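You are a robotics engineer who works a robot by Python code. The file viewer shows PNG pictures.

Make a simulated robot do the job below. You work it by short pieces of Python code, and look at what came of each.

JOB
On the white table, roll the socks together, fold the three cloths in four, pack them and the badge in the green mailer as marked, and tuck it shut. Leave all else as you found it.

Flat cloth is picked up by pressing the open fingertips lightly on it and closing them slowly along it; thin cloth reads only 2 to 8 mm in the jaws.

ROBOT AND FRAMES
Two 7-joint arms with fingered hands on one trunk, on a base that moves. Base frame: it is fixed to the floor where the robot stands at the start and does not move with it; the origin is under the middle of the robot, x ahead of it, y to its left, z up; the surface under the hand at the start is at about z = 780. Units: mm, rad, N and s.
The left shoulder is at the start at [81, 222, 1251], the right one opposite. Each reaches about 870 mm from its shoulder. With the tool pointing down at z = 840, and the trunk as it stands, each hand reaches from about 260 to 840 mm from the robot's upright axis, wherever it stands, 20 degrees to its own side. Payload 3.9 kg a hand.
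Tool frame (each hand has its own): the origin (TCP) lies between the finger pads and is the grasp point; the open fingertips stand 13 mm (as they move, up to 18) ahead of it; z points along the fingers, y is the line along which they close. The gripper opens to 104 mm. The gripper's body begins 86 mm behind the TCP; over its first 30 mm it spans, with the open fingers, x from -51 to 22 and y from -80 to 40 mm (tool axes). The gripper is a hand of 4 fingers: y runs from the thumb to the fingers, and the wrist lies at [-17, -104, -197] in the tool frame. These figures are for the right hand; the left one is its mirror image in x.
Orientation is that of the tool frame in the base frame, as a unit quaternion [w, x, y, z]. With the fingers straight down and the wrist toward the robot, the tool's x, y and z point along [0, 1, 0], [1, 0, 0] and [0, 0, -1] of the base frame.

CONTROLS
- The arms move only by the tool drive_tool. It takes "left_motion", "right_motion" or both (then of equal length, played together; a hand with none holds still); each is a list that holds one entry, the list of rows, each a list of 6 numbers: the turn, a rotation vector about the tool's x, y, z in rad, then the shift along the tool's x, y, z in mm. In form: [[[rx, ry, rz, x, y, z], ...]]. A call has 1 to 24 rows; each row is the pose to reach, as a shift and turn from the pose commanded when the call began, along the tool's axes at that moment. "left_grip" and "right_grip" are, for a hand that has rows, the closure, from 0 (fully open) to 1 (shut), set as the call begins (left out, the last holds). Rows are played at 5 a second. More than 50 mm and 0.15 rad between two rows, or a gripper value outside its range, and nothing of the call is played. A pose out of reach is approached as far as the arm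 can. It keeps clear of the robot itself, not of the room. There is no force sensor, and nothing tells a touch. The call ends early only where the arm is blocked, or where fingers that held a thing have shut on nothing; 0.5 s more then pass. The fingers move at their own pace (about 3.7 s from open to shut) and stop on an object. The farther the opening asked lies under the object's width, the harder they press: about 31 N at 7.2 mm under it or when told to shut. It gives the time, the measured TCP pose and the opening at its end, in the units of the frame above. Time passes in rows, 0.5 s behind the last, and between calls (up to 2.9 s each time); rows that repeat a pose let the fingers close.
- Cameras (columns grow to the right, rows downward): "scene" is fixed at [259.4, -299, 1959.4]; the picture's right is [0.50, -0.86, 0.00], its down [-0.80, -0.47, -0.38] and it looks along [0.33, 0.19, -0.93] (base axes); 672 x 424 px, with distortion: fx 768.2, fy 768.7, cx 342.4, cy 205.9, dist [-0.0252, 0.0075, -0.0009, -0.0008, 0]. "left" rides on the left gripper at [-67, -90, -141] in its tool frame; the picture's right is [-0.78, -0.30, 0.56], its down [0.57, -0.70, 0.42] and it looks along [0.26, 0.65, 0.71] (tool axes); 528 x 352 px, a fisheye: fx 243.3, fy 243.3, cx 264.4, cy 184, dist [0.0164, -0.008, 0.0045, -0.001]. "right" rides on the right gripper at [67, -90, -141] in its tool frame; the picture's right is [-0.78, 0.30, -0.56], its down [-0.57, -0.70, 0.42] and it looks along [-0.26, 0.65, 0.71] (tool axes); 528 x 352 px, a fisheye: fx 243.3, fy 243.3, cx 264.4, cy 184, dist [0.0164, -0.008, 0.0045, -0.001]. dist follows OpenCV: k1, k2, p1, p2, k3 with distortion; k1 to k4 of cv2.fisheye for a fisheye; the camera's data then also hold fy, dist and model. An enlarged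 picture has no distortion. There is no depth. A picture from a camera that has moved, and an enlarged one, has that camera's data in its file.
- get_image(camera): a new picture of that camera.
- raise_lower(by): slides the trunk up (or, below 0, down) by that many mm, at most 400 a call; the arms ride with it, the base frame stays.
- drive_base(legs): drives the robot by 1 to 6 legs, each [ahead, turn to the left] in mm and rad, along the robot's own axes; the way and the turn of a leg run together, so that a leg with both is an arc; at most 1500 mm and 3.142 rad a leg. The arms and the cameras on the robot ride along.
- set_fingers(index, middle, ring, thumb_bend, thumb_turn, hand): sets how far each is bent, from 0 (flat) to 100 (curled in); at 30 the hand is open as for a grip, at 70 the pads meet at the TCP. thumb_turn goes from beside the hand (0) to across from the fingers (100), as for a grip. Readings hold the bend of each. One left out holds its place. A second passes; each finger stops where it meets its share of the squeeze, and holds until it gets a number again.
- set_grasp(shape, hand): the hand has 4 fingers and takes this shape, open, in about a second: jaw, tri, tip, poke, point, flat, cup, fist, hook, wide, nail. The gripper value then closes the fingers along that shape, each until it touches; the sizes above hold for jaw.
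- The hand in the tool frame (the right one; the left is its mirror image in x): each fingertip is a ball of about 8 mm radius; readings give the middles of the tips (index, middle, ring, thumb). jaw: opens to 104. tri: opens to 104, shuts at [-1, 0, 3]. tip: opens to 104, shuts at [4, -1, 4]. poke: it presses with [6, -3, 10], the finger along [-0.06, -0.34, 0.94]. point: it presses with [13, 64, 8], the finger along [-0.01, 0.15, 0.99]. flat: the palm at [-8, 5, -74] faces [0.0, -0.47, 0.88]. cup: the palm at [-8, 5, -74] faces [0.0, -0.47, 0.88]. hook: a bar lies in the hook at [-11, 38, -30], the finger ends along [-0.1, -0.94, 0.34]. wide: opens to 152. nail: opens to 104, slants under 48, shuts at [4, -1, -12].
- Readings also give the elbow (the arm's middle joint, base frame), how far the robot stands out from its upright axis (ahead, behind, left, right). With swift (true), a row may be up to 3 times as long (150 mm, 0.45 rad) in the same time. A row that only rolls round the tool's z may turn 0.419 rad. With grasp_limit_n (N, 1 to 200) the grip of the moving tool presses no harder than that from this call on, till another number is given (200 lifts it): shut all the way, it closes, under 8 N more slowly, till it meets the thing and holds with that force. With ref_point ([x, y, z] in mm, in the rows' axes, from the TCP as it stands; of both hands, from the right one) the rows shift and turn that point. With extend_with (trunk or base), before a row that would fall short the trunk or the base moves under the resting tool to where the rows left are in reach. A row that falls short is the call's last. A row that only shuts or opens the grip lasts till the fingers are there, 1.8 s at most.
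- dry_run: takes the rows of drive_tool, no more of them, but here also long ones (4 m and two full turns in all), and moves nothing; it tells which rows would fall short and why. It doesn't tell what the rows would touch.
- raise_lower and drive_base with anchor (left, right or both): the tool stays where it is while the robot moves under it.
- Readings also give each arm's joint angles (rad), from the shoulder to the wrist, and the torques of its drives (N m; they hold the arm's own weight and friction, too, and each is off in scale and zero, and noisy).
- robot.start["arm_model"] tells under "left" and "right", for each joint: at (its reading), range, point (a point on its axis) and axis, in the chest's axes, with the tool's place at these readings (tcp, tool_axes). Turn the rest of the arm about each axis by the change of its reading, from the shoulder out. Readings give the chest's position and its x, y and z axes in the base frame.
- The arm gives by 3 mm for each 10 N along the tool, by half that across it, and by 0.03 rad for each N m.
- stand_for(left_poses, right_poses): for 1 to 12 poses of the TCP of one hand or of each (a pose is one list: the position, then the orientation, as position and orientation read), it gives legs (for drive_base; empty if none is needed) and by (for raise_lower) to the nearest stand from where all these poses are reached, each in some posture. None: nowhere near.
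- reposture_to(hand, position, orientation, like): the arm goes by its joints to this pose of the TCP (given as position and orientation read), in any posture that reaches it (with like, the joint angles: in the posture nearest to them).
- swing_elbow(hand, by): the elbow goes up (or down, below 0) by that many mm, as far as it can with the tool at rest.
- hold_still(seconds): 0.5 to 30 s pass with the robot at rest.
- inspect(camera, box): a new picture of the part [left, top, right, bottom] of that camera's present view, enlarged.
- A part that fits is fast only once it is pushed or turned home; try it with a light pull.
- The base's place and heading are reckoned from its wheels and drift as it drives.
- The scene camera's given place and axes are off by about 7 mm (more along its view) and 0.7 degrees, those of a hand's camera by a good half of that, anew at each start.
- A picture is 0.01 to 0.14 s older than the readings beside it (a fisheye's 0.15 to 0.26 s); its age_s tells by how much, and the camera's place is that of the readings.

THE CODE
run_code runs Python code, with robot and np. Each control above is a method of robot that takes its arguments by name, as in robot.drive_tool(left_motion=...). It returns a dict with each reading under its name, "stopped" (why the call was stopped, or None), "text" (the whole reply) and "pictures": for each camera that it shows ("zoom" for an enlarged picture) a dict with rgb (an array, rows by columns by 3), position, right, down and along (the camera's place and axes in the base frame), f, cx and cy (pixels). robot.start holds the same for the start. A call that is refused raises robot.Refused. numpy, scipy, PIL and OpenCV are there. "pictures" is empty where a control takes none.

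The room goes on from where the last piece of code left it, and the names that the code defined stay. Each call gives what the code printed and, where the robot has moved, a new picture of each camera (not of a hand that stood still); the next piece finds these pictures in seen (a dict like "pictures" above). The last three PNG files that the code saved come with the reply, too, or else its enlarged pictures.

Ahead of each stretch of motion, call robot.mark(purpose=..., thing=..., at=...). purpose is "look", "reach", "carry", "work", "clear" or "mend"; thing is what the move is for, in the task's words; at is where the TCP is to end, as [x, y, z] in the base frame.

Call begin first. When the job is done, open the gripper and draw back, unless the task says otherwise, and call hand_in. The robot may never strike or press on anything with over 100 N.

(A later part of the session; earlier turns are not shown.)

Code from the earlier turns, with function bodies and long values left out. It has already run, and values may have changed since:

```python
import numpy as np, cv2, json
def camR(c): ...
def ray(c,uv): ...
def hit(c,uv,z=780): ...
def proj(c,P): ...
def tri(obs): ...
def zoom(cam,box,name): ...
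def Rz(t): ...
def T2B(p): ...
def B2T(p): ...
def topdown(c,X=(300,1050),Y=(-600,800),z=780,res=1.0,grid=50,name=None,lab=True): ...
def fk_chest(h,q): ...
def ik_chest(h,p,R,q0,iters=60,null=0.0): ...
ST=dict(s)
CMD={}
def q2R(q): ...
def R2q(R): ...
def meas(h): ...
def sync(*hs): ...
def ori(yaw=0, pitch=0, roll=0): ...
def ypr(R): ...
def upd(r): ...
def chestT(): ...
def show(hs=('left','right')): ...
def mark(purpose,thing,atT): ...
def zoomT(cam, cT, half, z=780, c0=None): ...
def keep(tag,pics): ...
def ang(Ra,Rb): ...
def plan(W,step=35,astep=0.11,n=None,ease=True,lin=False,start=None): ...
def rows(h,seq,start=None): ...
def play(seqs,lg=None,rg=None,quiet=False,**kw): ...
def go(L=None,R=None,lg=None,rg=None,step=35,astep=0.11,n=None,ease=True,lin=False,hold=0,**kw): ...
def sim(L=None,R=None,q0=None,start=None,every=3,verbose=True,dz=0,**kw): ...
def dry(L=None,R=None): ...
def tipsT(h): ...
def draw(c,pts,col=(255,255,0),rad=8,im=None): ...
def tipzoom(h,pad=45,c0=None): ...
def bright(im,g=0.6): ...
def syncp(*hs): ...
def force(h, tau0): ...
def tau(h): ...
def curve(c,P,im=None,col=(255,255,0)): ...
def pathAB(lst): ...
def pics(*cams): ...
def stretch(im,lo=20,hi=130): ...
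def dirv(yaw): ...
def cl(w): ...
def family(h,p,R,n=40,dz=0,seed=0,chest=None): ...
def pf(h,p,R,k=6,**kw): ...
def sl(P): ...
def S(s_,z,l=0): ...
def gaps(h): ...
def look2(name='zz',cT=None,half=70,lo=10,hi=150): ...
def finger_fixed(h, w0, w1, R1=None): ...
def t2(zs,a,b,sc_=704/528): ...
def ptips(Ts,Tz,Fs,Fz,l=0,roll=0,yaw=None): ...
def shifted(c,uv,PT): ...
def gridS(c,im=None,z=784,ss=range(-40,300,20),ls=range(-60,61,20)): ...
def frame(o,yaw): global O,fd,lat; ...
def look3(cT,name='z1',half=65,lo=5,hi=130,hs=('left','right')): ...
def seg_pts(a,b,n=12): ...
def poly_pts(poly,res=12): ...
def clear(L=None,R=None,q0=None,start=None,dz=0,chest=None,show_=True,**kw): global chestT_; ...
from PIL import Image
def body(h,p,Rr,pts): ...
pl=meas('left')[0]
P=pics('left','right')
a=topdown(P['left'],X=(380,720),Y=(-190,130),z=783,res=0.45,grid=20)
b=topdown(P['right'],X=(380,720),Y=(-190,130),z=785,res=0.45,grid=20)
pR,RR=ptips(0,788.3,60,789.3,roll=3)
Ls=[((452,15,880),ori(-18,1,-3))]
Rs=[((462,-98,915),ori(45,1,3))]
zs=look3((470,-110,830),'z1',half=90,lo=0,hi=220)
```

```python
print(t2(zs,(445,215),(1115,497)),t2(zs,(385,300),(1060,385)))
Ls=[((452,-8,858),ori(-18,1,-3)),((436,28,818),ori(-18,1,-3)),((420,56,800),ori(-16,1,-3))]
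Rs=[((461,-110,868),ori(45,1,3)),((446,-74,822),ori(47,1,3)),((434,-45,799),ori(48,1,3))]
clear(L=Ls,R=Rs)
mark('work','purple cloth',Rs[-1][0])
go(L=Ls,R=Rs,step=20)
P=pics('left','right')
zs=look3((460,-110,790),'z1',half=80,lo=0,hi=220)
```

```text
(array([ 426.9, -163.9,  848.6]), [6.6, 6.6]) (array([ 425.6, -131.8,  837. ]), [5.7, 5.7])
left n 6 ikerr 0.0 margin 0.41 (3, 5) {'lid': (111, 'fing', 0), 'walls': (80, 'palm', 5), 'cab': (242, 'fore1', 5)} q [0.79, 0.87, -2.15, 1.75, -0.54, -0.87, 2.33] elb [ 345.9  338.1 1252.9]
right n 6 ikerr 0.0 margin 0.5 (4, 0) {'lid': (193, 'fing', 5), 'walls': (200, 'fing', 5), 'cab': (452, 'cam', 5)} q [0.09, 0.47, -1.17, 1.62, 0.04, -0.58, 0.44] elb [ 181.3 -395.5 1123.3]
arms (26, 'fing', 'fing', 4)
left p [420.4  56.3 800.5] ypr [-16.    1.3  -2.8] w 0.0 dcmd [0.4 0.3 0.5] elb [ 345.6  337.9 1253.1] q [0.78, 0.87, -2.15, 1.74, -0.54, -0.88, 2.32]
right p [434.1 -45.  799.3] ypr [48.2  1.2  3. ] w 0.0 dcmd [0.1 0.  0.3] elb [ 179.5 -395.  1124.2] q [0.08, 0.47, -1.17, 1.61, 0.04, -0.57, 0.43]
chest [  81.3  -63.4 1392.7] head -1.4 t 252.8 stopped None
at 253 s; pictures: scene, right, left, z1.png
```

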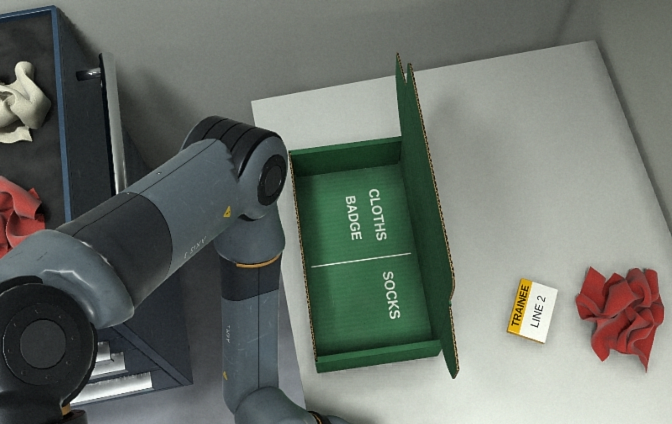

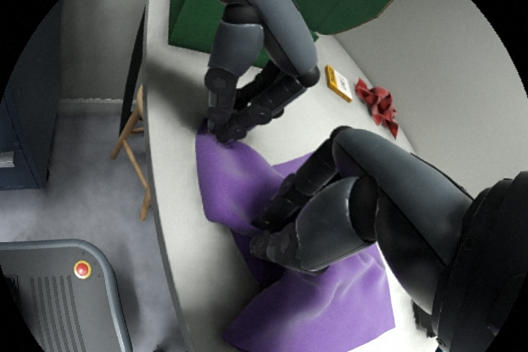

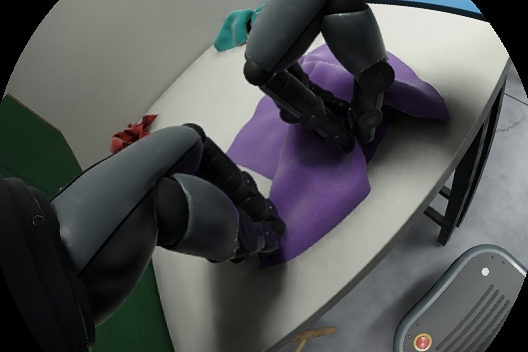

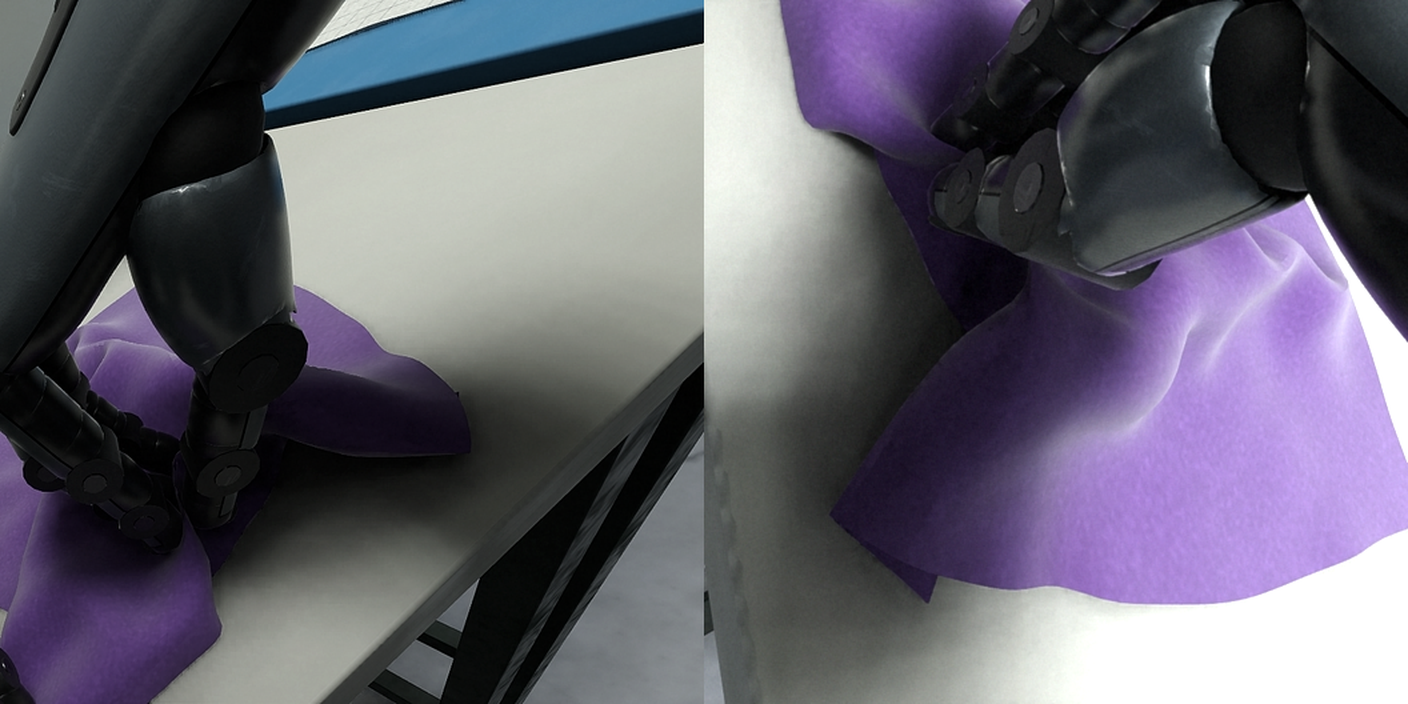

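```python
p,Rr=CMD['right']
mark('clear','purple cloth',(430,-120,880))
go(R=[(p,Rr)],n=1,hold=3,rg=cl(45))
Rs=[(p+[0,-3,30],Rr),((432,-125,885),ori(35,1,3))]
clear(R=Rs)
go(R=Rs,step=28)
P=pics('left','right')
a=topdown(P['left'],X=(350,690),Y=(-240,120),z=783,res=0.45,grid=20)
b=topdown(P['right'],X=(350,690),Y=(-240,120),z=785,res=0.45,grid=20)
Image.fromarray(np.hstack([a,b])).save('td.png')
zs=look3((440,-110,790),'z1',half=80,lo=0,hi=220)
```

```text
right p [433.9 -44.7 799.5] ypr [48.2  1.2  3. ] w 43.2 dcmd [-0.1  0.3  0.5] elb [ 178.6 -394.2 1124.1] q [0.08, 0.47, -1.17, 1.61, 0.04, -0.57, 0.43]
chest [  81.   -63.3 1392.7] head -1.4 t 254.6 stopped None
right n 5 ikerr 0.0 margin 0.48 (4, 4) {'lid': (183, 'fing', 1), 'walls': (201, 'fing', 0), 'cab': (453, 'cam', 0)} q [-0.1, 0.7, -0.99, 2.03, -0.02, -0.76, 0.57] elb [ 127.1 -455.7 1156.2]
arms (29, 'fing', 'fing', 0)
right p [ 432.  -124.4  885.9] ypr [35.2  1.1  2.7] w 43.2 dcmd [0.  0.6 0.9] elb [ 128.6 -457.  1156.1] q [-0.1, 0.71, -1.0, 2.04, -0.03, -0.76, 0.58]
chest [  81.2  -63.4 1392.1] head -1.4 t 256.3 stopped None
at 256 s; pictures: scene, right, td.png, z1.png
```

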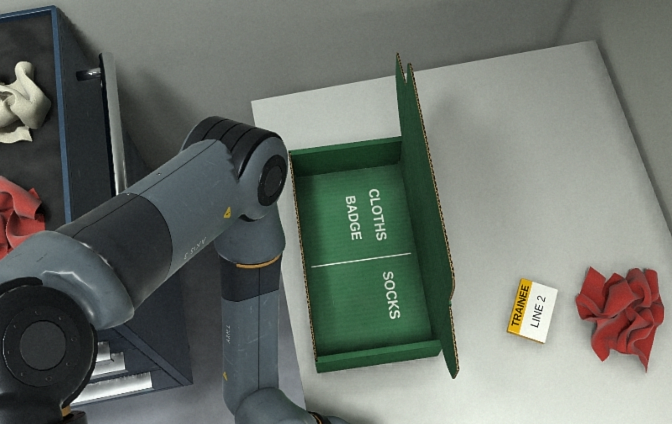

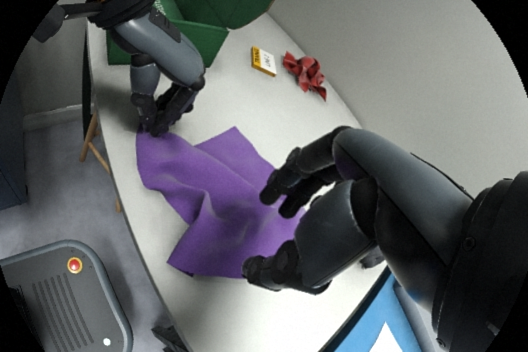

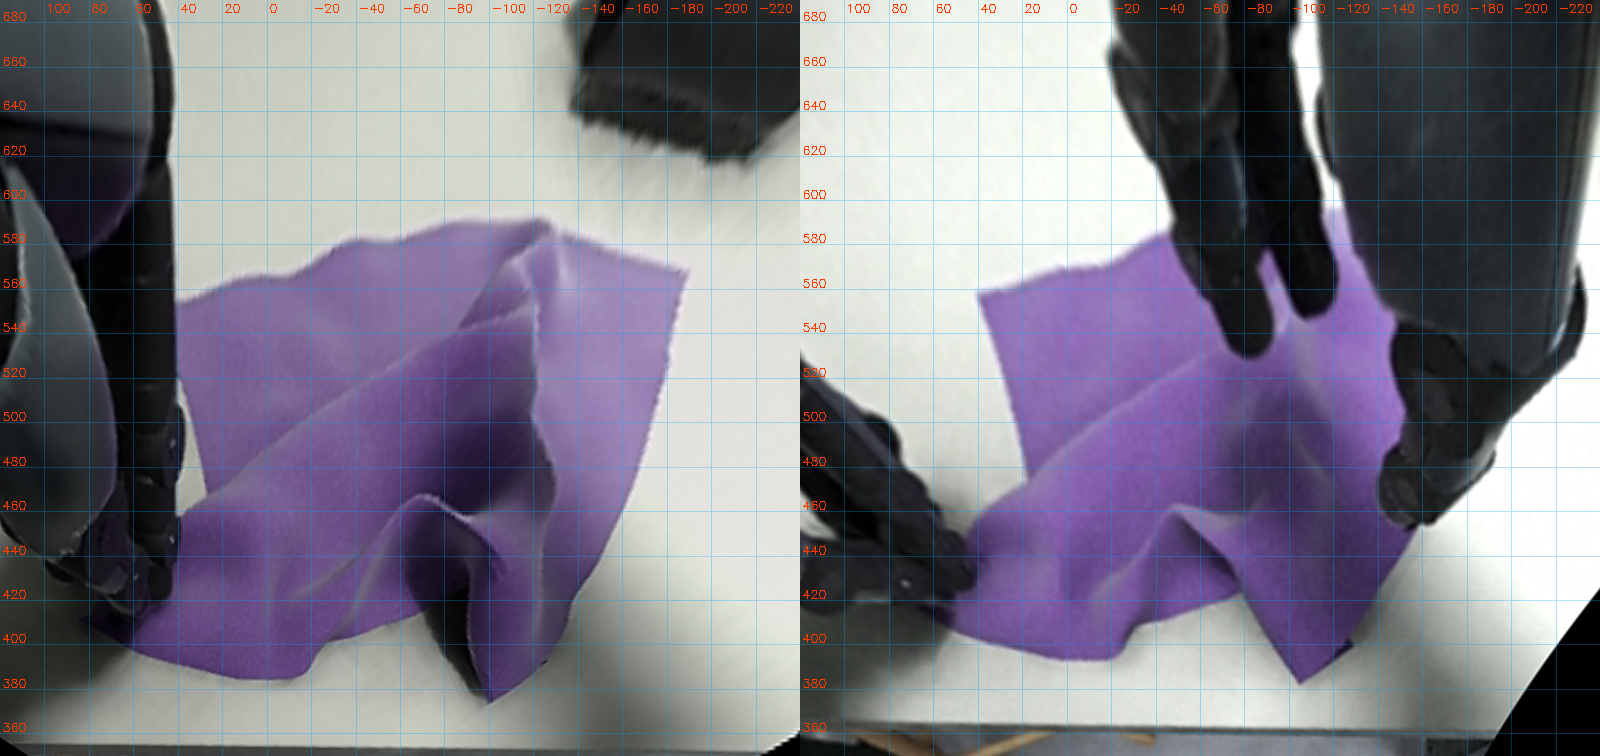

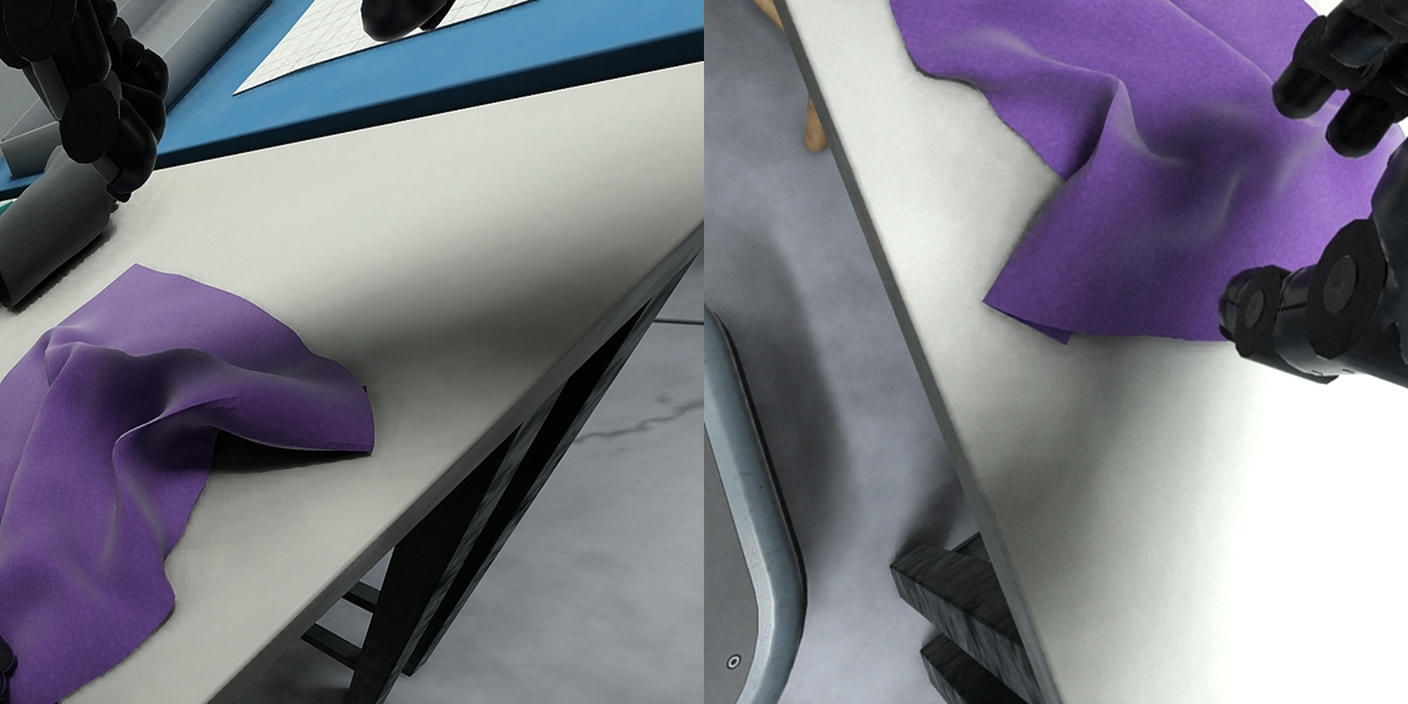

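```python
p,Rr=CMD['left']
mark('clear','purple cloth',p+[0,0,30])
go(L=[(p,Rr)],n=1,hold=3,lg=cl(39),quiet=True)
frame((503,21),-15); pL,RL=ptips(0,788.0,54,788.3,roll=-3)
frame((522,-166),15); pR,RR=ptips(0,788.5,54,788.8,roll=3)
Ls=[(p+[5,-2,32],Rr),(pL+[-30,8,48],RL),(pL+[0,0,32],RL)]; Rs=[((455,-135,880),ori(30,1,3)),(pR+[-30,4,62],RR),(pR+[0,0,34],RR)]
clear(L=Ls,R=Rs)
mark('reach','purple cloth',pL)
go(L=Ls,R=Rs,rg=cl(39),step=32)
P=pics('left','right')
zl=zoomT('left',(530,10),65,z=783,c0=P['left']); zr=zoomT('right',(550,-160),65,z=785,c0=P['right'])
a=topdown(zl,X=(460,600),Y=(-60,80),z=783,res=0.2,grid=20)
b=topdown(zr,X=(480,620),Y=(-220,-80),z=785,res=0.2,grid=20)
Image.fromarray(np.hstack([a,b])).save('td.png'); print(tipsT('left'),tipsT('right'))
```

```text
left n 6 ikerr 0.0 margin 0.41 (3, 0) {'lid': (60, 'wrist', 5), 'walls': (88, 'palm', 0), 'cab': (253, 'fore1', 0)} q [0.95, 0.76, -2.07, 1.63, -0.23, -0.73, 2.19] elb [ 388.6  300.7 1270.6]
right n 6 ikerr 0.0 margin 0.51 (4, 0) {'lid': (240, 'fing', 0), 'walls': (299, 'fing', 0), 'cab': (507, 'cam', 0)} q [0.04, 0.45, -0.84, 1.58, -0.08, -0.72, 0.77] elb [ 174.6 -393.3 1122.7]
arms (47, 'cam', 'cam', 5)
left p [530.3  14.4 823.9] ypr [-15.1   0.4  -2.9] w 38.0 dcmd [1.2 0.2 0.3] elb [ 389.   301.1 1270.2] q [0.95, 0.76, -2.07, 1.63, -0.23, -0.74, 2.19]
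right p [ 548.6 -158.4  827.4] ypr [15.1  0.4  2.9] w 39.7 dcmd [0.5 0.8 1.3] elb [ 174.2 -392.9 1122.1] q [0.04, 0.44, -0.84, 1.59, -0.08, -0.72, 0.76]
chest [  81.5  -63.4 1391.8] head -1.4 t 259.7 stopped None
[[554.   -1.8 820.4]
 [559.5  17.9 819.5]
 [564.9  38.2 821.9]
 [503.5  20.6 819.9]] [[ 572.2 -143.2  824.1]
 [ 577.6 -161.9  823. ]
 [ 582.5 -182.3  825.5]
 [ 521.6 -165.5  825.3]]
at 260 s; pictures: scene, right, left, td.png
```

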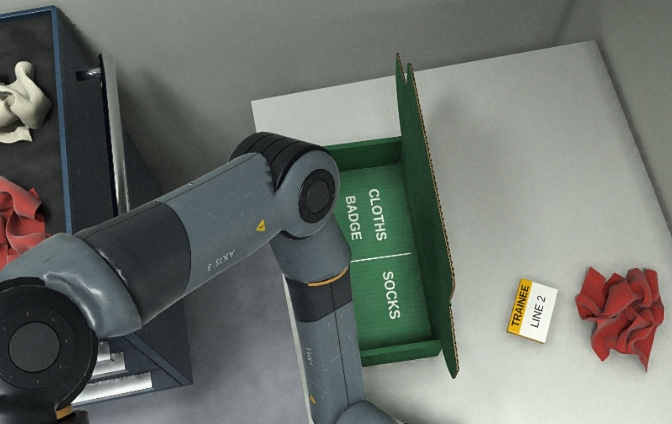

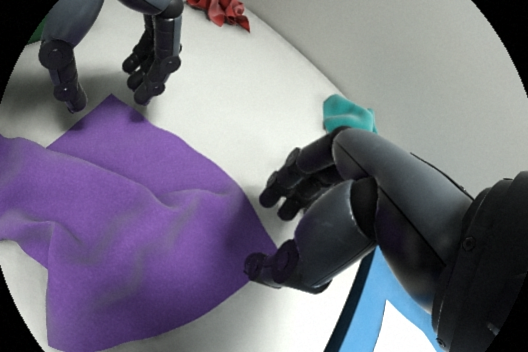

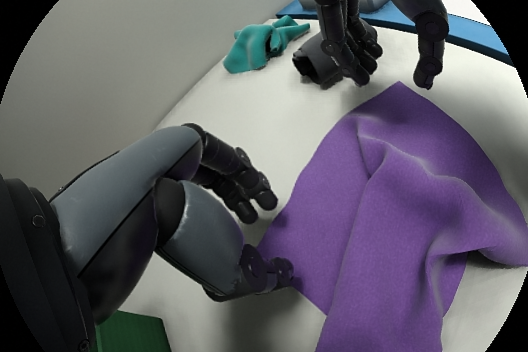

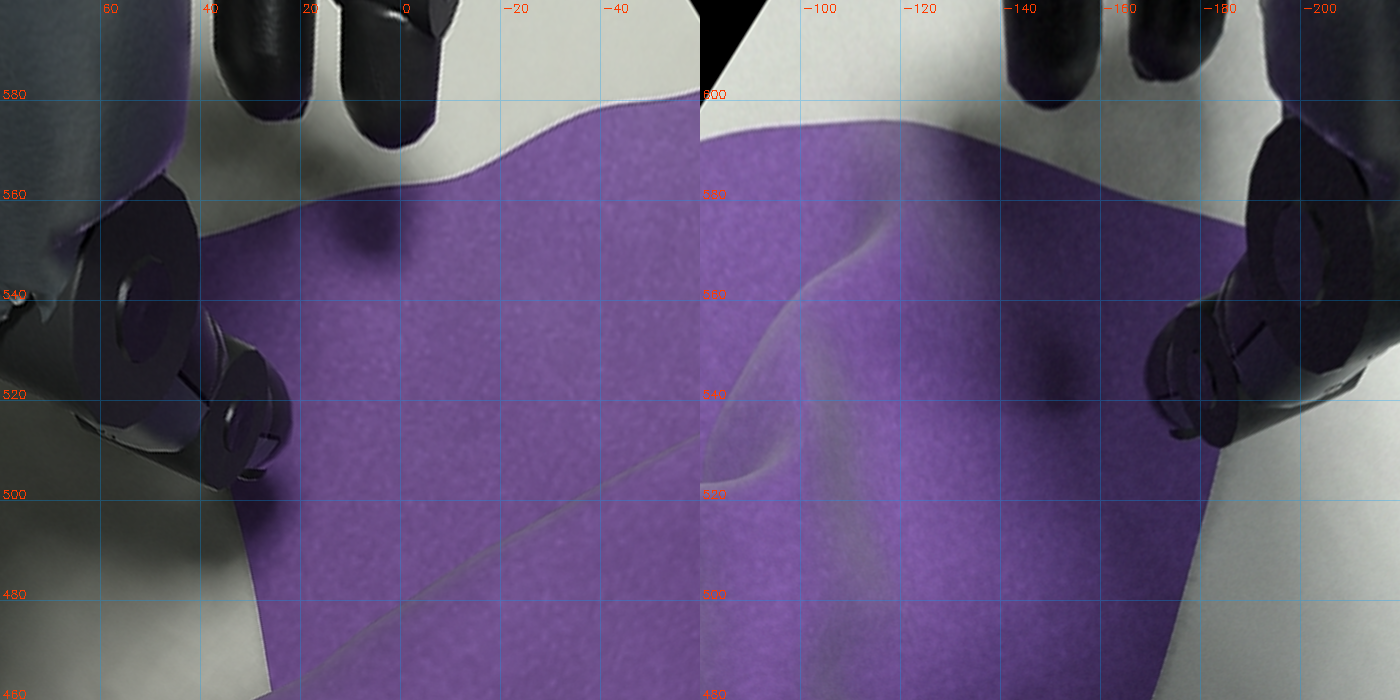

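```python
frame((496,20),-15); pL,RL=ptips(0,788.0,54,788.3,roll=-3)
frame((518.5,-166),15); pR,RR=ptips(0,788.0,54,788.6,roll=3)
mark('reach','purple cloth',pL)
go(L=[(pL+[0,0,9],RL),(pL,RL)],R=[(pR+[0,0,9],RR),(pR,RR)],step=14,ease=False,hold=1)
go(L=[(pL,RL)],R=[(pR,RR)],n=1,hold=6,lg=1.0,rg=1.0,grasp_limit_n=14)
print(gaps('left'),gaps('right'))
mark('work','purple cloth',pL+[0,0,45])
go(L=[(pL+[0,0,10],RL),(pL+[0,0,45],RL)],R=[(pR+[0,0,10],RR),(pR+[0,0,45],RR)],step=20)
print(gaps('left'),gaps('right'))
zs=look3((540,-70,815),'z1',half=115,lo=0,hi=220)
```

```text
left p [522.8  13.3 793.5] ypr [-15.    0.6  -2.9] w 38.1 dcmd [0.7 0.1 1.9] elb [ 380.3  289.5 1247.9] q [0.88, 0.7, -2.06, 1.52, -0.3, -0.71, 2.24]
right p [ 544.8 -158.1  793.9] ypr [15.4  0.9  3. ] w 39.9 dcmd [0.2 1.1 2.1] elb [ 172.  -377.6 1116.9] q [0.03, 0.39, -0.84, 1.45, -0.14, -0.61, 0.78]
chest [  80.8  -63.5 1392.3] head -1.4 t 261.0 stopped None
left p [522.7  12.9 794.7] ypr [-15.    0.6  -2.9] w 0.0 dcmd [ 0.6 -0.3  3.1] elb [ 380.8  290.5 1249.1] q [0.89, 0.7, -2.06, 1.52, -0.29, -0.71, 2.24]
right p [ 545.  -156.9  795.4] ypr [15.4  1.   3.1] w 0.0 dcmd [0.4 2.3 3.6] elb [ 172.8 -378.4 1117. ] q [0.03, 0.39, -0.84, 1.45, -0.14, -0.61, 0.78]
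chest [  80.1  -63.2 1392.3] head -1.4 t 264.7 stopped None
[-0.6  1.3 14.7] [-1.9  0.3 13.8]
left p [522.6  13.7 837.2] ypr [-15.    0.5  -2.9] w 0.0 dcmd [0.4 0.5 0.6] elb [ 389.1  307.5 1279.1] q [0.97, 0.79, -2.08, 1.7, -0.22, -0.77, 2.18]
right p [ 544.5 -159.4  837.5] ypr [15.2  0.8  2.9] w 0.0 dcmd [-0.1 -0.2  0.7] elb [ 169.8 -399.7 1124.9] q [0.02, 0.47, -0.85, 1.64, -0.08, -0.74, 0.77]
chest [  81.3  -63.1 1392.1] head -1.4 t 265.9 stopped None
[-0.6  1.3 14.7] [-4.8 -1.9 11.9]
at 266 s; pictures: scene, right, left, z1.png
```

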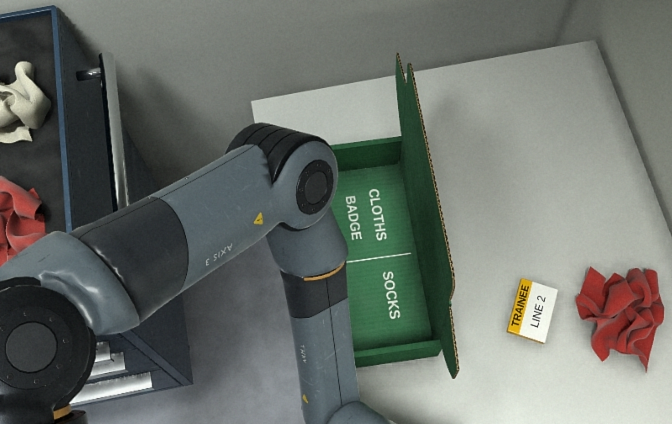

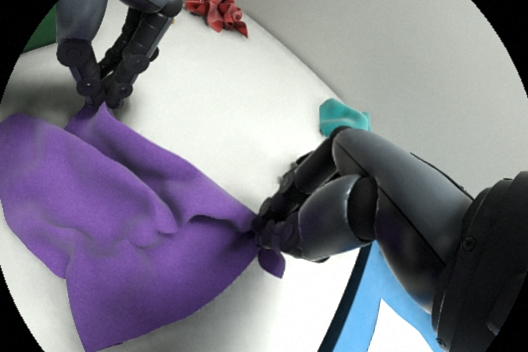

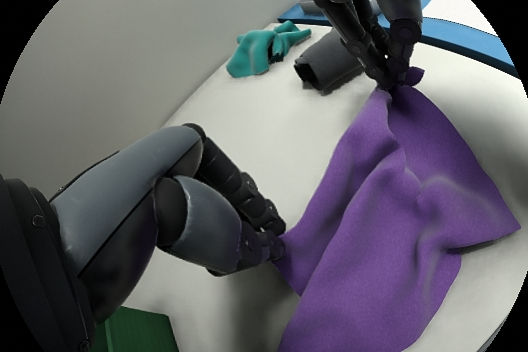

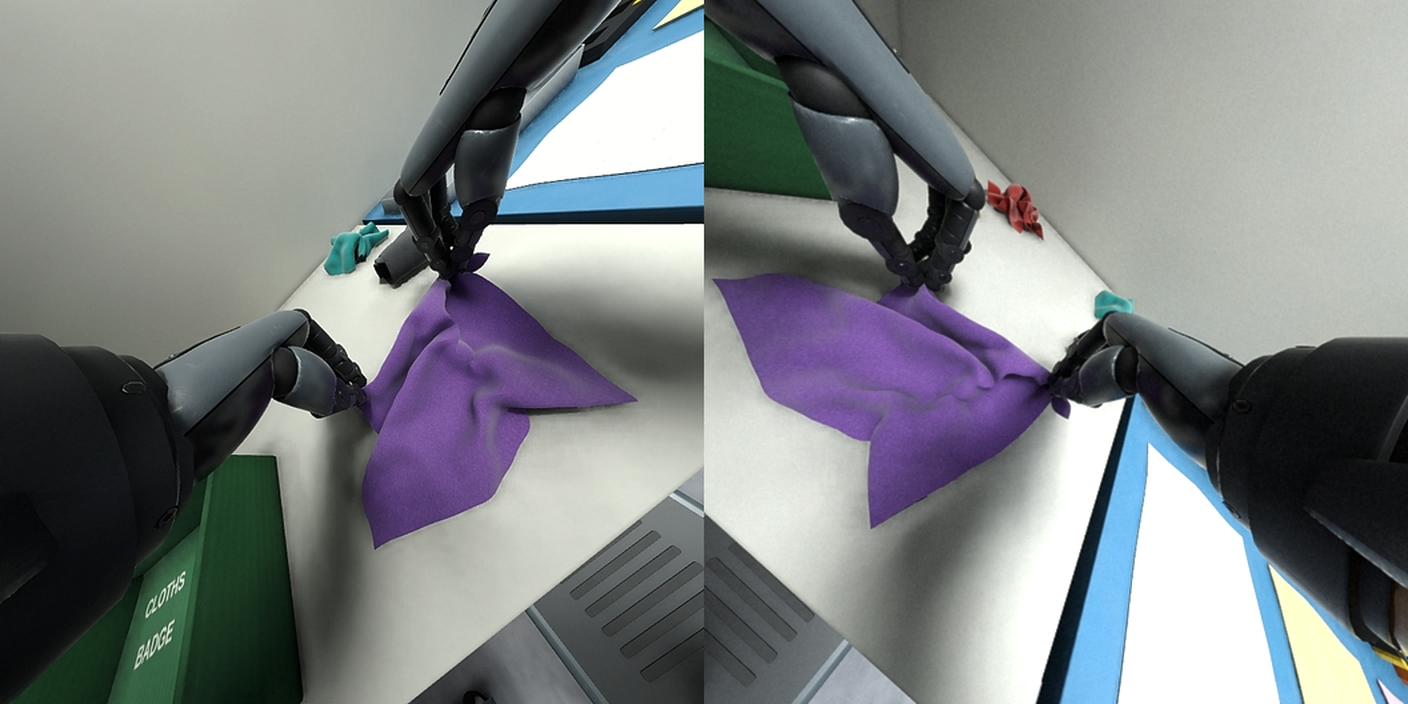

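```python
for dz,X0,pt in ((0,490,0),(0,470,-12),(80,450,0),(80,450,-10)):
    print('---',dz,X0,pt)
    st={h:(CMD[h][0]+[0,0,dz],CMD[h][1]) for h in CMD}
    RL_=ori(-20,pt,-3); RR_=ori(20,pt,3)
    q=clear(L=[((X0+10,-30,960),RL_),((X0,-60,1035),RL_)],R=[((X0+20,-206,960),RR_),((X0+9,-238,1037),RR_)],dz=dz,start=st)
    st={'left':(np.array((X0,-60,1035.)),RL_),'right':(np.array((X0+9,-238,1037.)),RR_)}
    q=clear(L=[((580,-60,880),RL_),((480,-60,800),ori(-20,0,-3))],R=[((589,-238,880),RR_),((489,-238,800),ori(20,0,3))],dz=dz,start=st,q0=q)
```

```text
--- 0 490 0
left n 8 ikerr 0.0 margin 0.19 (4, 7) {'lid': (68, 'wrist', 0), 'walls': (143, 'palm', 0), 'cab': (334, 'elbow', 0)} q [1.39, 0.93, -2.03, 2.33, 0.21, -1.05, 1.95] elb [ 422.7  307.1 1396.4]
right n 8 ikerr 0.0 margin 0.11 (4, 7) {'lid': (257, 'cam', 0), 'walls': (327, 'cam', 0), 'cab': (560, 'cam', 0)} q [-0.1, 0.99, -0.58, 2.41, 0.37, -1.06, 0.66] elb [ 140.2 -520.8 1218.8]
arms (49, 'cam', 'cam', 0)
left n 10 ikerr 0.0 margin 0.28 (4, 0) {'lid': (66, 'elbow', 6), 'walls': (175, 'wrist', 9), 'cab': (311, 'elbow', 9)} q [0.88, 0.57, -2.06, 1.57, -0.22, -0.83, 2.12] elb [ 385.3  256.8 1229.3]
right n 10 ikerr 0.0 margin 0.21 (4, 0) {'lid': (319, 'cam', 5), 'walls': (390, 'cam', 9), 'cab': (601, 'cam', 9)} q [-0.15, 0.63, -0.77, 1.68, 0.04, -0.53, 0.58] elb [ 119.7 -439.7 1145.8]
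arms (68, 'cam', 'cam', 0)
--- 0 470 -12
left n 8 ikerr 0.0 margin 0.18 (4, 7) {'lid': (68, 'wrist', 0), 'walls': (143, 'palm', 0), 'cab': (338, 'elbow', 0)} q [1.54, 0.89, -2.05, 2.34, 0.56, -0.96, 1.87] elb [ 434.6  284.9 1431.1]
right n 8 ikerr 0.0 margin 0.11 (4, 7) {'lid': (255, 'cam', 0), 'walls': (326, 'cam', 0), 'cab': (558, 'cam', 0)} q [-0.0, 0.92, -0.57, 2.41, 0.54, -1.34, 0.62] elb [ 165.2 -508.9 1204.6]
arms (44, 'cam', 'cam', 4)
left n 11 ikerr 0.0 margin 0.27 (4, 0) {'lid': (68, 'elbow', 7), 'walls': (175, 'wrist', 10), 'cab': (305, 'elbow', 10)} q [0.85, 0.58, -2.03, 1.57, -0.22, -0.82, 2.09] elb [ 380.1  260.4 1225. ]
right n 11 ikerr 0.0 margin 0.21 (4, 0) {'lid': (307, 'cam', 6), 'walls': (390, 'cam', 10), 'cab': (601, 'cam', 10)} q [-0.16, 0.61, -0.75, 1.68, 0.06, -0.54, 0.54] elb [ 116.1 -435.  1143.3]
arms (46, 'cam', 'cam', 0)
--- 80 450 0
left n 7 ikerr 0.0 margin 0.33 (4, 6) {'lid': (74, 'palm', 0), 'walls': (159, 'fing', 0), 'cab': (378, 'fore1', 1)} q [1.14, 0.81, -2.07, 2.19, -0.03, -1.1, 2.02] elb [ 413.7  298.7 1402. ]
right n 7 ikerr 0.0 margin 0.23 (4, 6) {'lid': (269, 'fing', 0), 'walls': (345, 'fing', 0), 'cab': (563, 'cam', 0)} q [-0.24, 0.96, -0.71, 2.28, 0.12, -0.84, 0.72] elb [ 101.5 -512.4 1293. ]
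arms (50, 'cam', 'cam', 0)
left n 11 ikerr 0.0 margin 0.42 (4, 0) {'lid': (90, 'fore1', 6), 'walls': (175, 'wrist', 10), 'cab': (316, 'elbow', 10)} q [0.69, 0.4, -2.01, 1.16, -0.37, -0.66, 2.2] elb [ 346.6  223.8 1256.1]
right n 11 ikerr 0.0 margin 0.33 (4, 0) {'lid': (320, 'cam', 6), 'walls': (390, 'cam', 10), 'cab': (601, 'cam', 10)} q [-0.08, 0.46, -0.78, 1.3, -0.04, -0.31, 0.59] elb [ 139.5 -397.3 1203.1]
arms (68, 'cam', 'cam', 0)
--- 80 450 -10
left n 7 ikerr 0.0 margin 0.33 (4, 6) {'lid': (74, 'palm', 0), 'walls': (159, 'fing', 0), 'cab': (385, 'fore1', 0)} q [1.29, 0.78, -2.09, 2.19, 0.28, -1.0, 1.96] elb [ 432.7  279.8 1434.8]
right n 7 ikerr 0.0 margin 0.24 (4, 6) {'lid': (267, 'cam', 0), 'walls': (345, 'fing', 0), 'cab': (564, 'cam', 0)} q [-0.11, 0.93, -0.71, 2.28, 0.33, -1.08, 0.64] elb [ 134.4 -507.1 1281.9]
arms (47, 'cam', 'cam', 0)
left n 11 ikerr 0.0 margin 0.42 (4, 0) {'lid': (94, 'fore1', 7), 'walls': (175, 'wrist', 10), 'cab': (307, 'elbow', 10)} q [0.65, 0.41, -1.95, 1.16, -0.38, -0.65, 2.15] elb [ 338.3  227.9 1250.9]
right n 11 ikerr 0.1 margin 0.34 (4, 0) {'lid': (308, 'cam', 6), 'walls': (390, 'cam', 10), 'cab': (601, 'cam', 10)} q [-0.09, 0.45, -0.76, 1.3, -0.01, -0.32, 0.54] elb [ 137.1 -393.9 1201.8]
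arms (50, 'cam', 'cam', 5)
at 266 s; pictures: none, as the robot has not moved
```

```python
RL_=ori(-18,-3,-3); RR_=ori(18,-3,3)
Ls=[((512,-14,930),RL_),((497,-55,1035),RL_)]; Rs=[((527,-189,930),RR_),((506,-232,1036),RR_)]
clear(L=Ls,R=Rs)
mark('work','purple cloth',Ls[-1][0])
go(L=Ls,R=Rs,step=30,hold=2)
print(gaps('left'),gaps('right'))
zs=look3((490,-145,900),'z1',half=130,lo=0,hi=220)
```

```text
left n 8 ikerr 0.0 margin 0.2 (4, 7) {'lid': (65, 'wrist', 0), 'walls': (142, 'palm', 0), 'cab': (337, 'elbow', 0)} q [1.44, 0.93, -2.04, 2.32, 0.31, -1.02, 1.95] elb [ 425.4  303.  1408.7]
right n 8 ikerr 0.0 margin 0.14 (4, 7) {'lid': (254, 'cam', 0), 'walls': (326, 'cam', 0), 'cab': (561, 'cam', 0)} q [-0.04, 0.91, -0.59, 2.37, 0.39, -1.17, 0.66] elb [ 155.1 -506.3 1200.9]
arms (48, 'cam', 'cam', 0)
left p [ 497.3  -55.6 1035.4] ypr [-18.1  -3.1  -3.1] w 0.0 dcmd [ 0.3 -0.6  0.4] elb [ 425.1  303.9 1408. ] q [1.43, 0.93, -2.03, 2.31, 0.32, -1.02, 1.94]
right p [ 505.8 -231.6 1036.9] ypr [18.  -2.6  3.1] w 0.0 dcmd [-0.2  0.4  0.9] elb [ 152.3 -505.7 1200.1] q [-0.05, 0.9, -0.58, 2.38, 0.38, -1.17, 0.65]
chest [  81.5  -63.4 1393.3] head -1.4 t 268.5 stopped None
[ 0.2  1.3 14.7] [-4.8 -1.9 11.9]
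at 269 s; pictures: scene, right, left, z1.png
```

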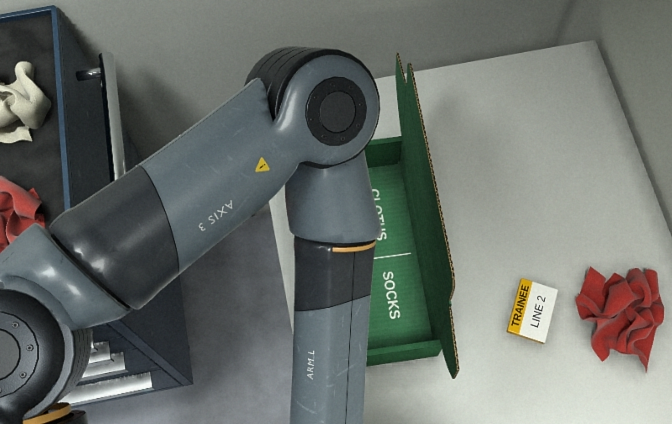

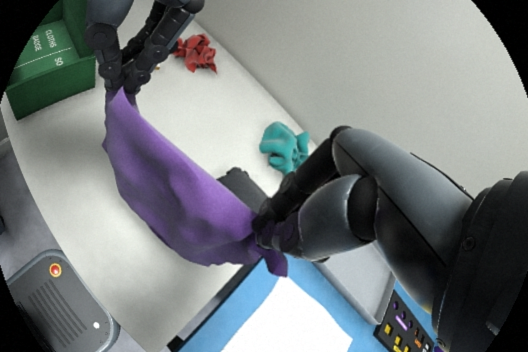

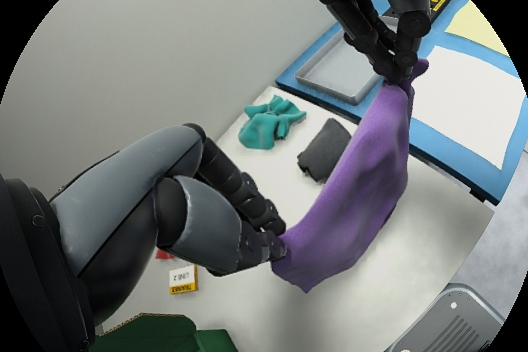

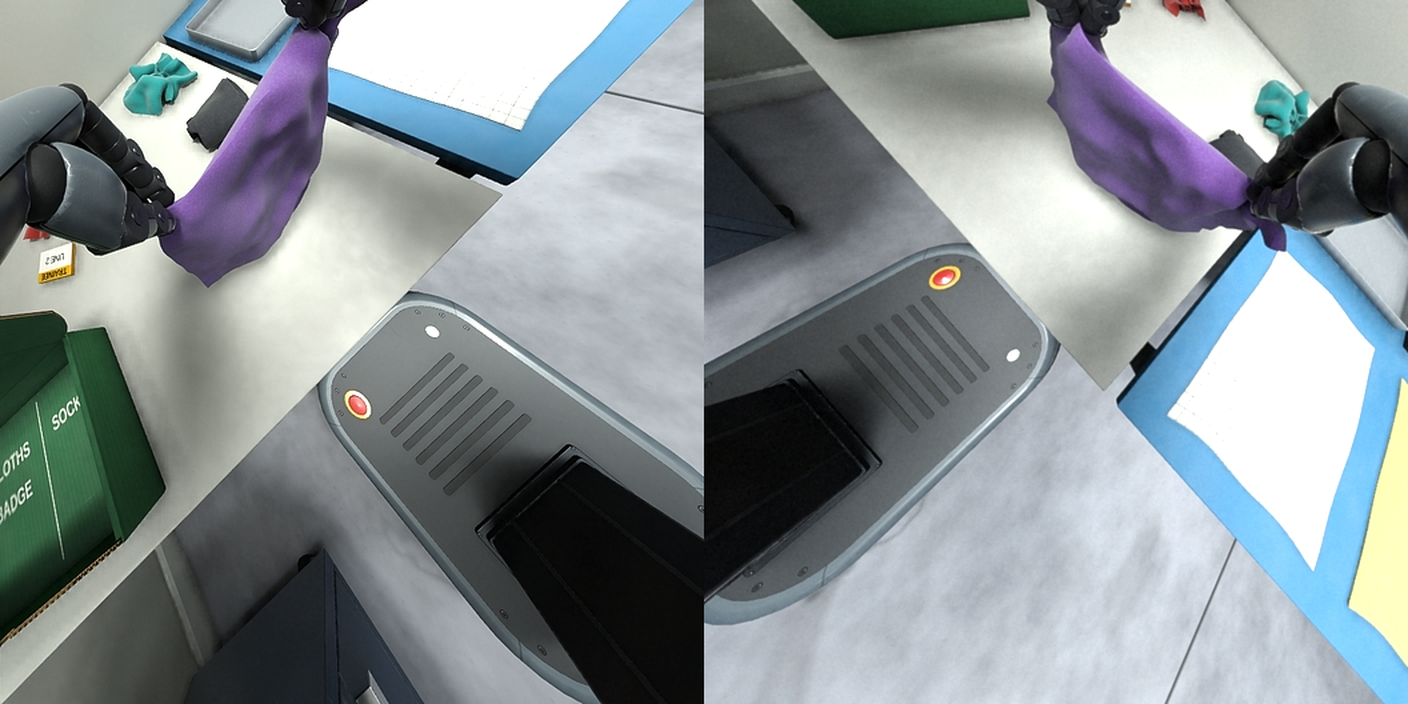

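```python
zl=robot.inspect(camera='left',box=[240,50,450,310])['pictures']['zoom']; zr=robot.inspect(camera='right',box=[80,70,310,300])['pictures']['zoom']
zs=[zl,zr]; print(zl['rgb'].shape,zr['rgb'].shape)
Image.fromarray(np.hstack([bright(zl['rgb'],0.7),bright(zr['rgb'],0.7)])).resize((1600,800),Image.LANCZOS).save('z1.png')
```

```text
(528, 528, 3) (528, 528, 3)
at 271 s; pictures: z1.png
```

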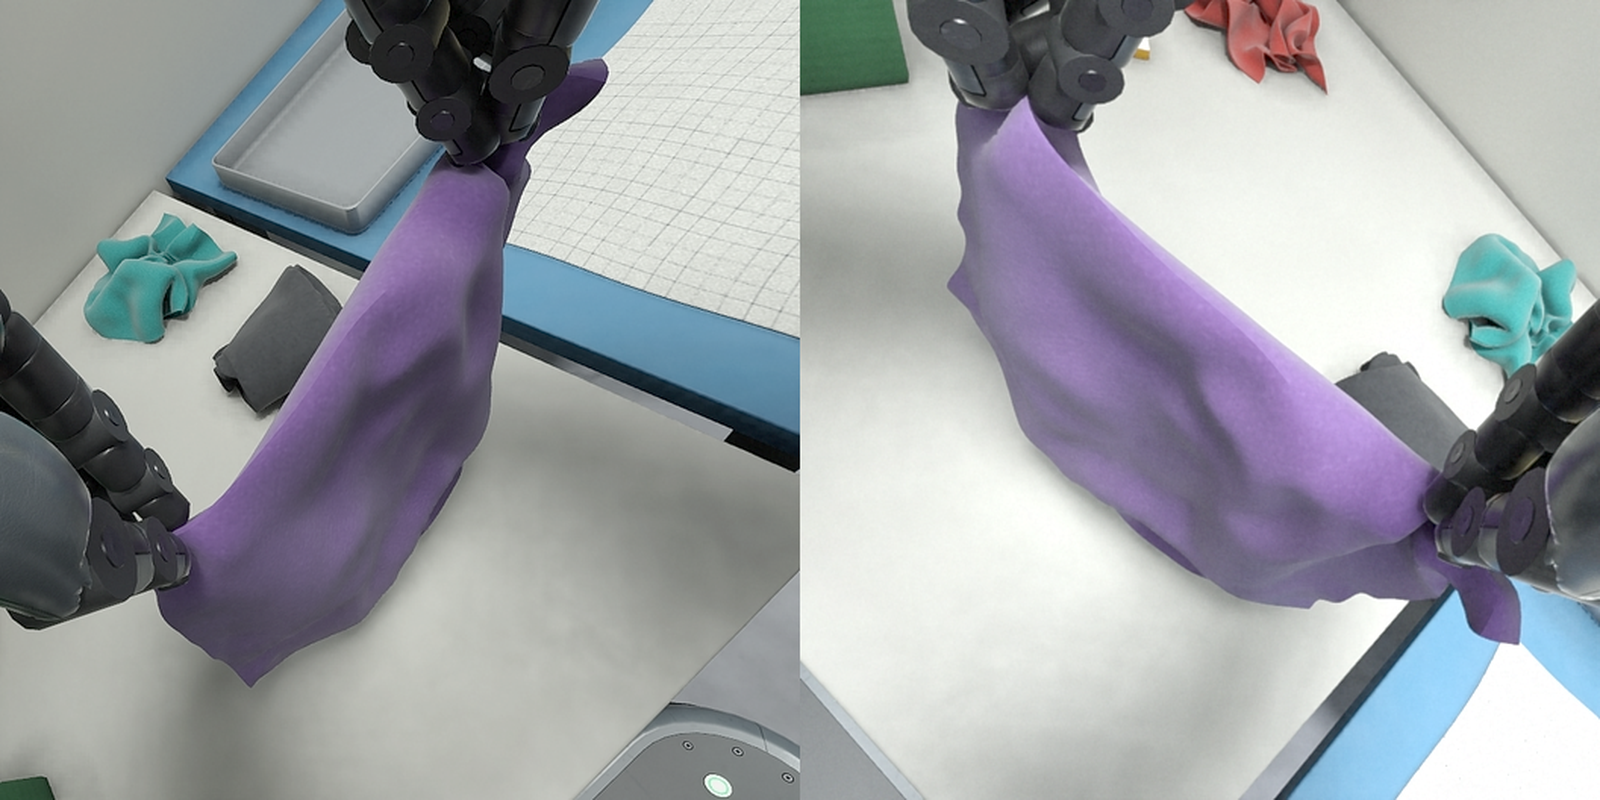

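```python
def t3(zs,a,b,W=800):
    s=W/528; x,e=tri([(zs[0],np.array(a)/s),(zs[1],(np.array(b)-[W,0])/s)]); return B2T(x),e
print(t3(zs,(250,686),(948,285)))
print(t3(zs,(358,622),(1028,438)))
print(t3(zs,(425,532),(1112,508)),t3(zs,(461,468),(1205,577)))
for uv in [(1312,606),(1340,596),(1380,595),(1240,598),(1205,577),(1160,555),(1112,508)]:
    print(uv,[B2T(hit(zr,(np.array(uv)-[800,0])/(800/528),z)).round(0).tolist() for z in (815,850,890)])
for uv in [(490,420),(461,468),(445,505),(425,532),(492,380),(502,330)]:
    print(uv,[B2T(hit(zl,(np.array(uv))/(800/528),z)).round(0).tolist() for z in (815,850,890)])
z2=robot.inspect(camera='right',box=[150,215,260,290])['pictures']['zoom']; z3=robot.inspect(camera='left',box=[350,160,430,250])['pictures']['zoom']
Image.fromarray(np.hstack([stretch(z3['rgb'],20,170),stretch(z2['rgb'],20,170)])).resize((1600,800),Image.LANCZOS).save('z2.png')
```

```text
(array([489.1,  -3. , 855.4]), [6.6, 6.6])
(array([480. , -71. , 805.3]), [6.6, 6.6])
(array([ 477.5, -136.4,  848.1]), [6.5, 6.5]) (array([ 496.8, -190.2,  806.9]), [7.4, 7.4])
(1312, 606) [[534.0, -245.0, 815.0], [522.0, -241.0, 850.0], [509.0, -236.0, 890.0]]
(1340, 596) [[551.0, -253.0, 815.0], [537.0, -248.0, 850.0], [522.0, -242.0, 890.0]]
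(1380, 595) [[570.0, -271.0, 815.0], [554.0, -264.0, 850.0], [537.0, -257.0, 890.0]]
(1240, 598) [[508.0, -212.0, 815.0], [499.0, -211.0, 850.0], [488.0, -210.0, 890.0]]
(1205, 577) [[502.0, -191.0, 815.0], [493.0, -192.0, 850.0], [483.0, -193.0, 890.0]]
(1160, 555) [[493.0, -166.0, 815.0], [485.0, -169.0, 850.0], [476.0, -173.0, 890.0]]
(1112, 508) [[492.0, -130.0, 815.0], [484.0, -137.0, 850.0], [475.0, -145.0, 890.0]]
(490, 420) [[494.0, -223.0, 815.0], [485.0, -210.0, 850.0], [475.0, -195.0, 890.0]]
(461, 468) [[487.0, -187.0, 815.0], [479.0, -177.0, 850.0], [470.0, -167.0, 890.0]]
(445, 505) [[480.0, -162.0, 815.0], [472.0, -155.0, 850.0], [464.0, -146.0, 890.0]]
(425, 532) [[478.0, -141.0, 815.0], [470.0, -136.0, 850.0], [462.0, -130.0, 890.0]]
(492, 380) [[509.0, -247.0, 815.0], [499.0, -232.0, 850.0], [487.0, -215.0, 890.0]]
(502, 330) [[526.0, -282.0, 815.0], [514.0, -263.0, 850.0], [501.0, -242.0, 890.0]]
at 271 s; pictures: z2.png
```

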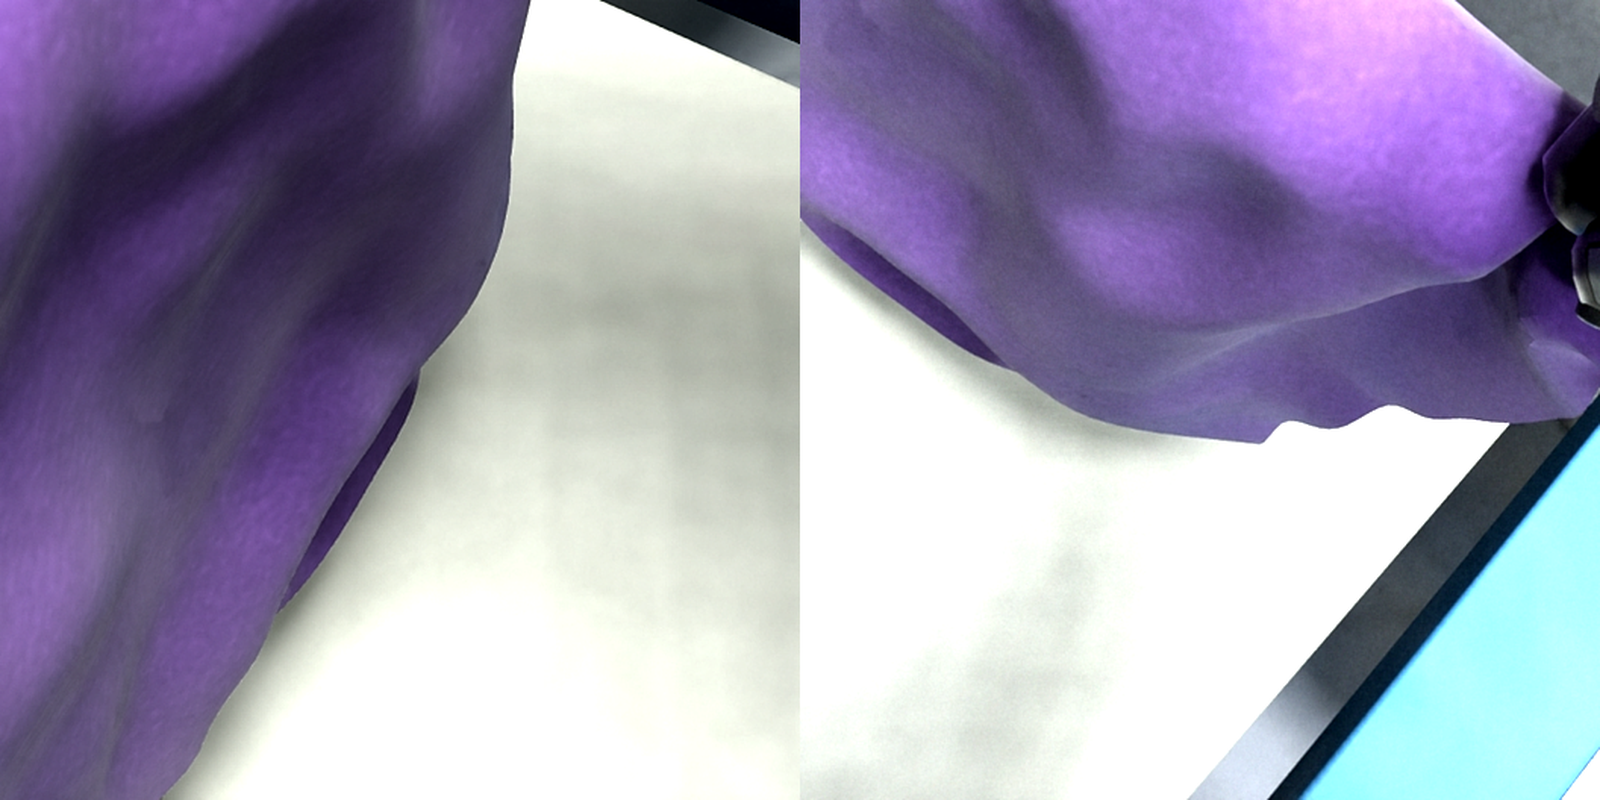

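```python
def both(pts,yl=-55,yr=-232,yaw=18,dx=9,dzr=1):
    Ls=[((x,yl,z),ori(-yaw,pt,-3)) for x,z,pt in pts]; Rs=[((x+dx,yr,z+dzr),ori(yaw,pt,3)) for x,z,pt in pts]
    return Ls,Rs
Ls,Rs=both([(455,1018,-9),(438,1000,-10),(440,990,-10),(478,977,-9),(515,950,-7),(552,913,-5),(584,876,-4)],yaw=20)
clear(L=Ls,R=Rs,step=20)
```

```text
left n 15 ikerr 0.2 margin 0.16 (4, 2) {'lid': (70, 'fore1', 14), 'walls': (213, 'palm', 14), 'cab': (410, 'elbow', 14)} q [1.17, 0.64, -2.04, 1.62, 0.2, -0.66, 1.92] elb [ 431.5  251.8 1308.6]
right n 15 ikerr 0.3 margin 0.09 (4, 2) {'lid': (308, 'cam', 14), 'walls': (405, 'fing', 14), 'cab': (608, 'cam', 4)} q [0.18, 0.65, -0.77, 1.69, 0.38, -0.82, 0.49] elb [ 216.  -447.  1159.6]
arms (49, 'cam', 'cam', 3)
at 271 s; pictures: none, as the robot has not moved
```

```python
mark('work','purple cloth',Ls[-1][0])
go(L=Ls,R=Rs,step=20)
P=pics('left','right')
a=topdown(P['left'],X=(380,640),Y=(-310,10),z=783,res=0.42,grid=20)
b=topdown(P['right'],X=(380,640),Y=(-310,10),z=785,res=0.42,grid=20)
Image.fromarray(np.hstack([a,b])).save('td.png')
zs=look3((500,-145,800),'z1',half=125,lo=0,hi=220)
```

```text
left p [584.4 -55.2 876.1] ypr [-20.2  -3.9  -2.9] w 0.0 dcmd [ 0.4 -0.2  0.1] elb [ 432.4  250.6 1310. ] q [1.18, 0.64, -2.05, 1.62, 0.2, -0.66, 1.92]
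right p [ 593.1 -231.6  878.1] ypr [20.3 -3.9  3. ] w 0.0 dcmd [0.1 0.4 1.1] elb [ 215.1 -446.5 1158.1] q [0.18, 0.65, -0.76, 1.7, 0.39, -0.82, 0.47]
chest [  80.7  -63.3 1392.2] head -1.4 t 275.0 stopped None
at 275 s; pictures: scene, right, left, td.png, z1.png
```

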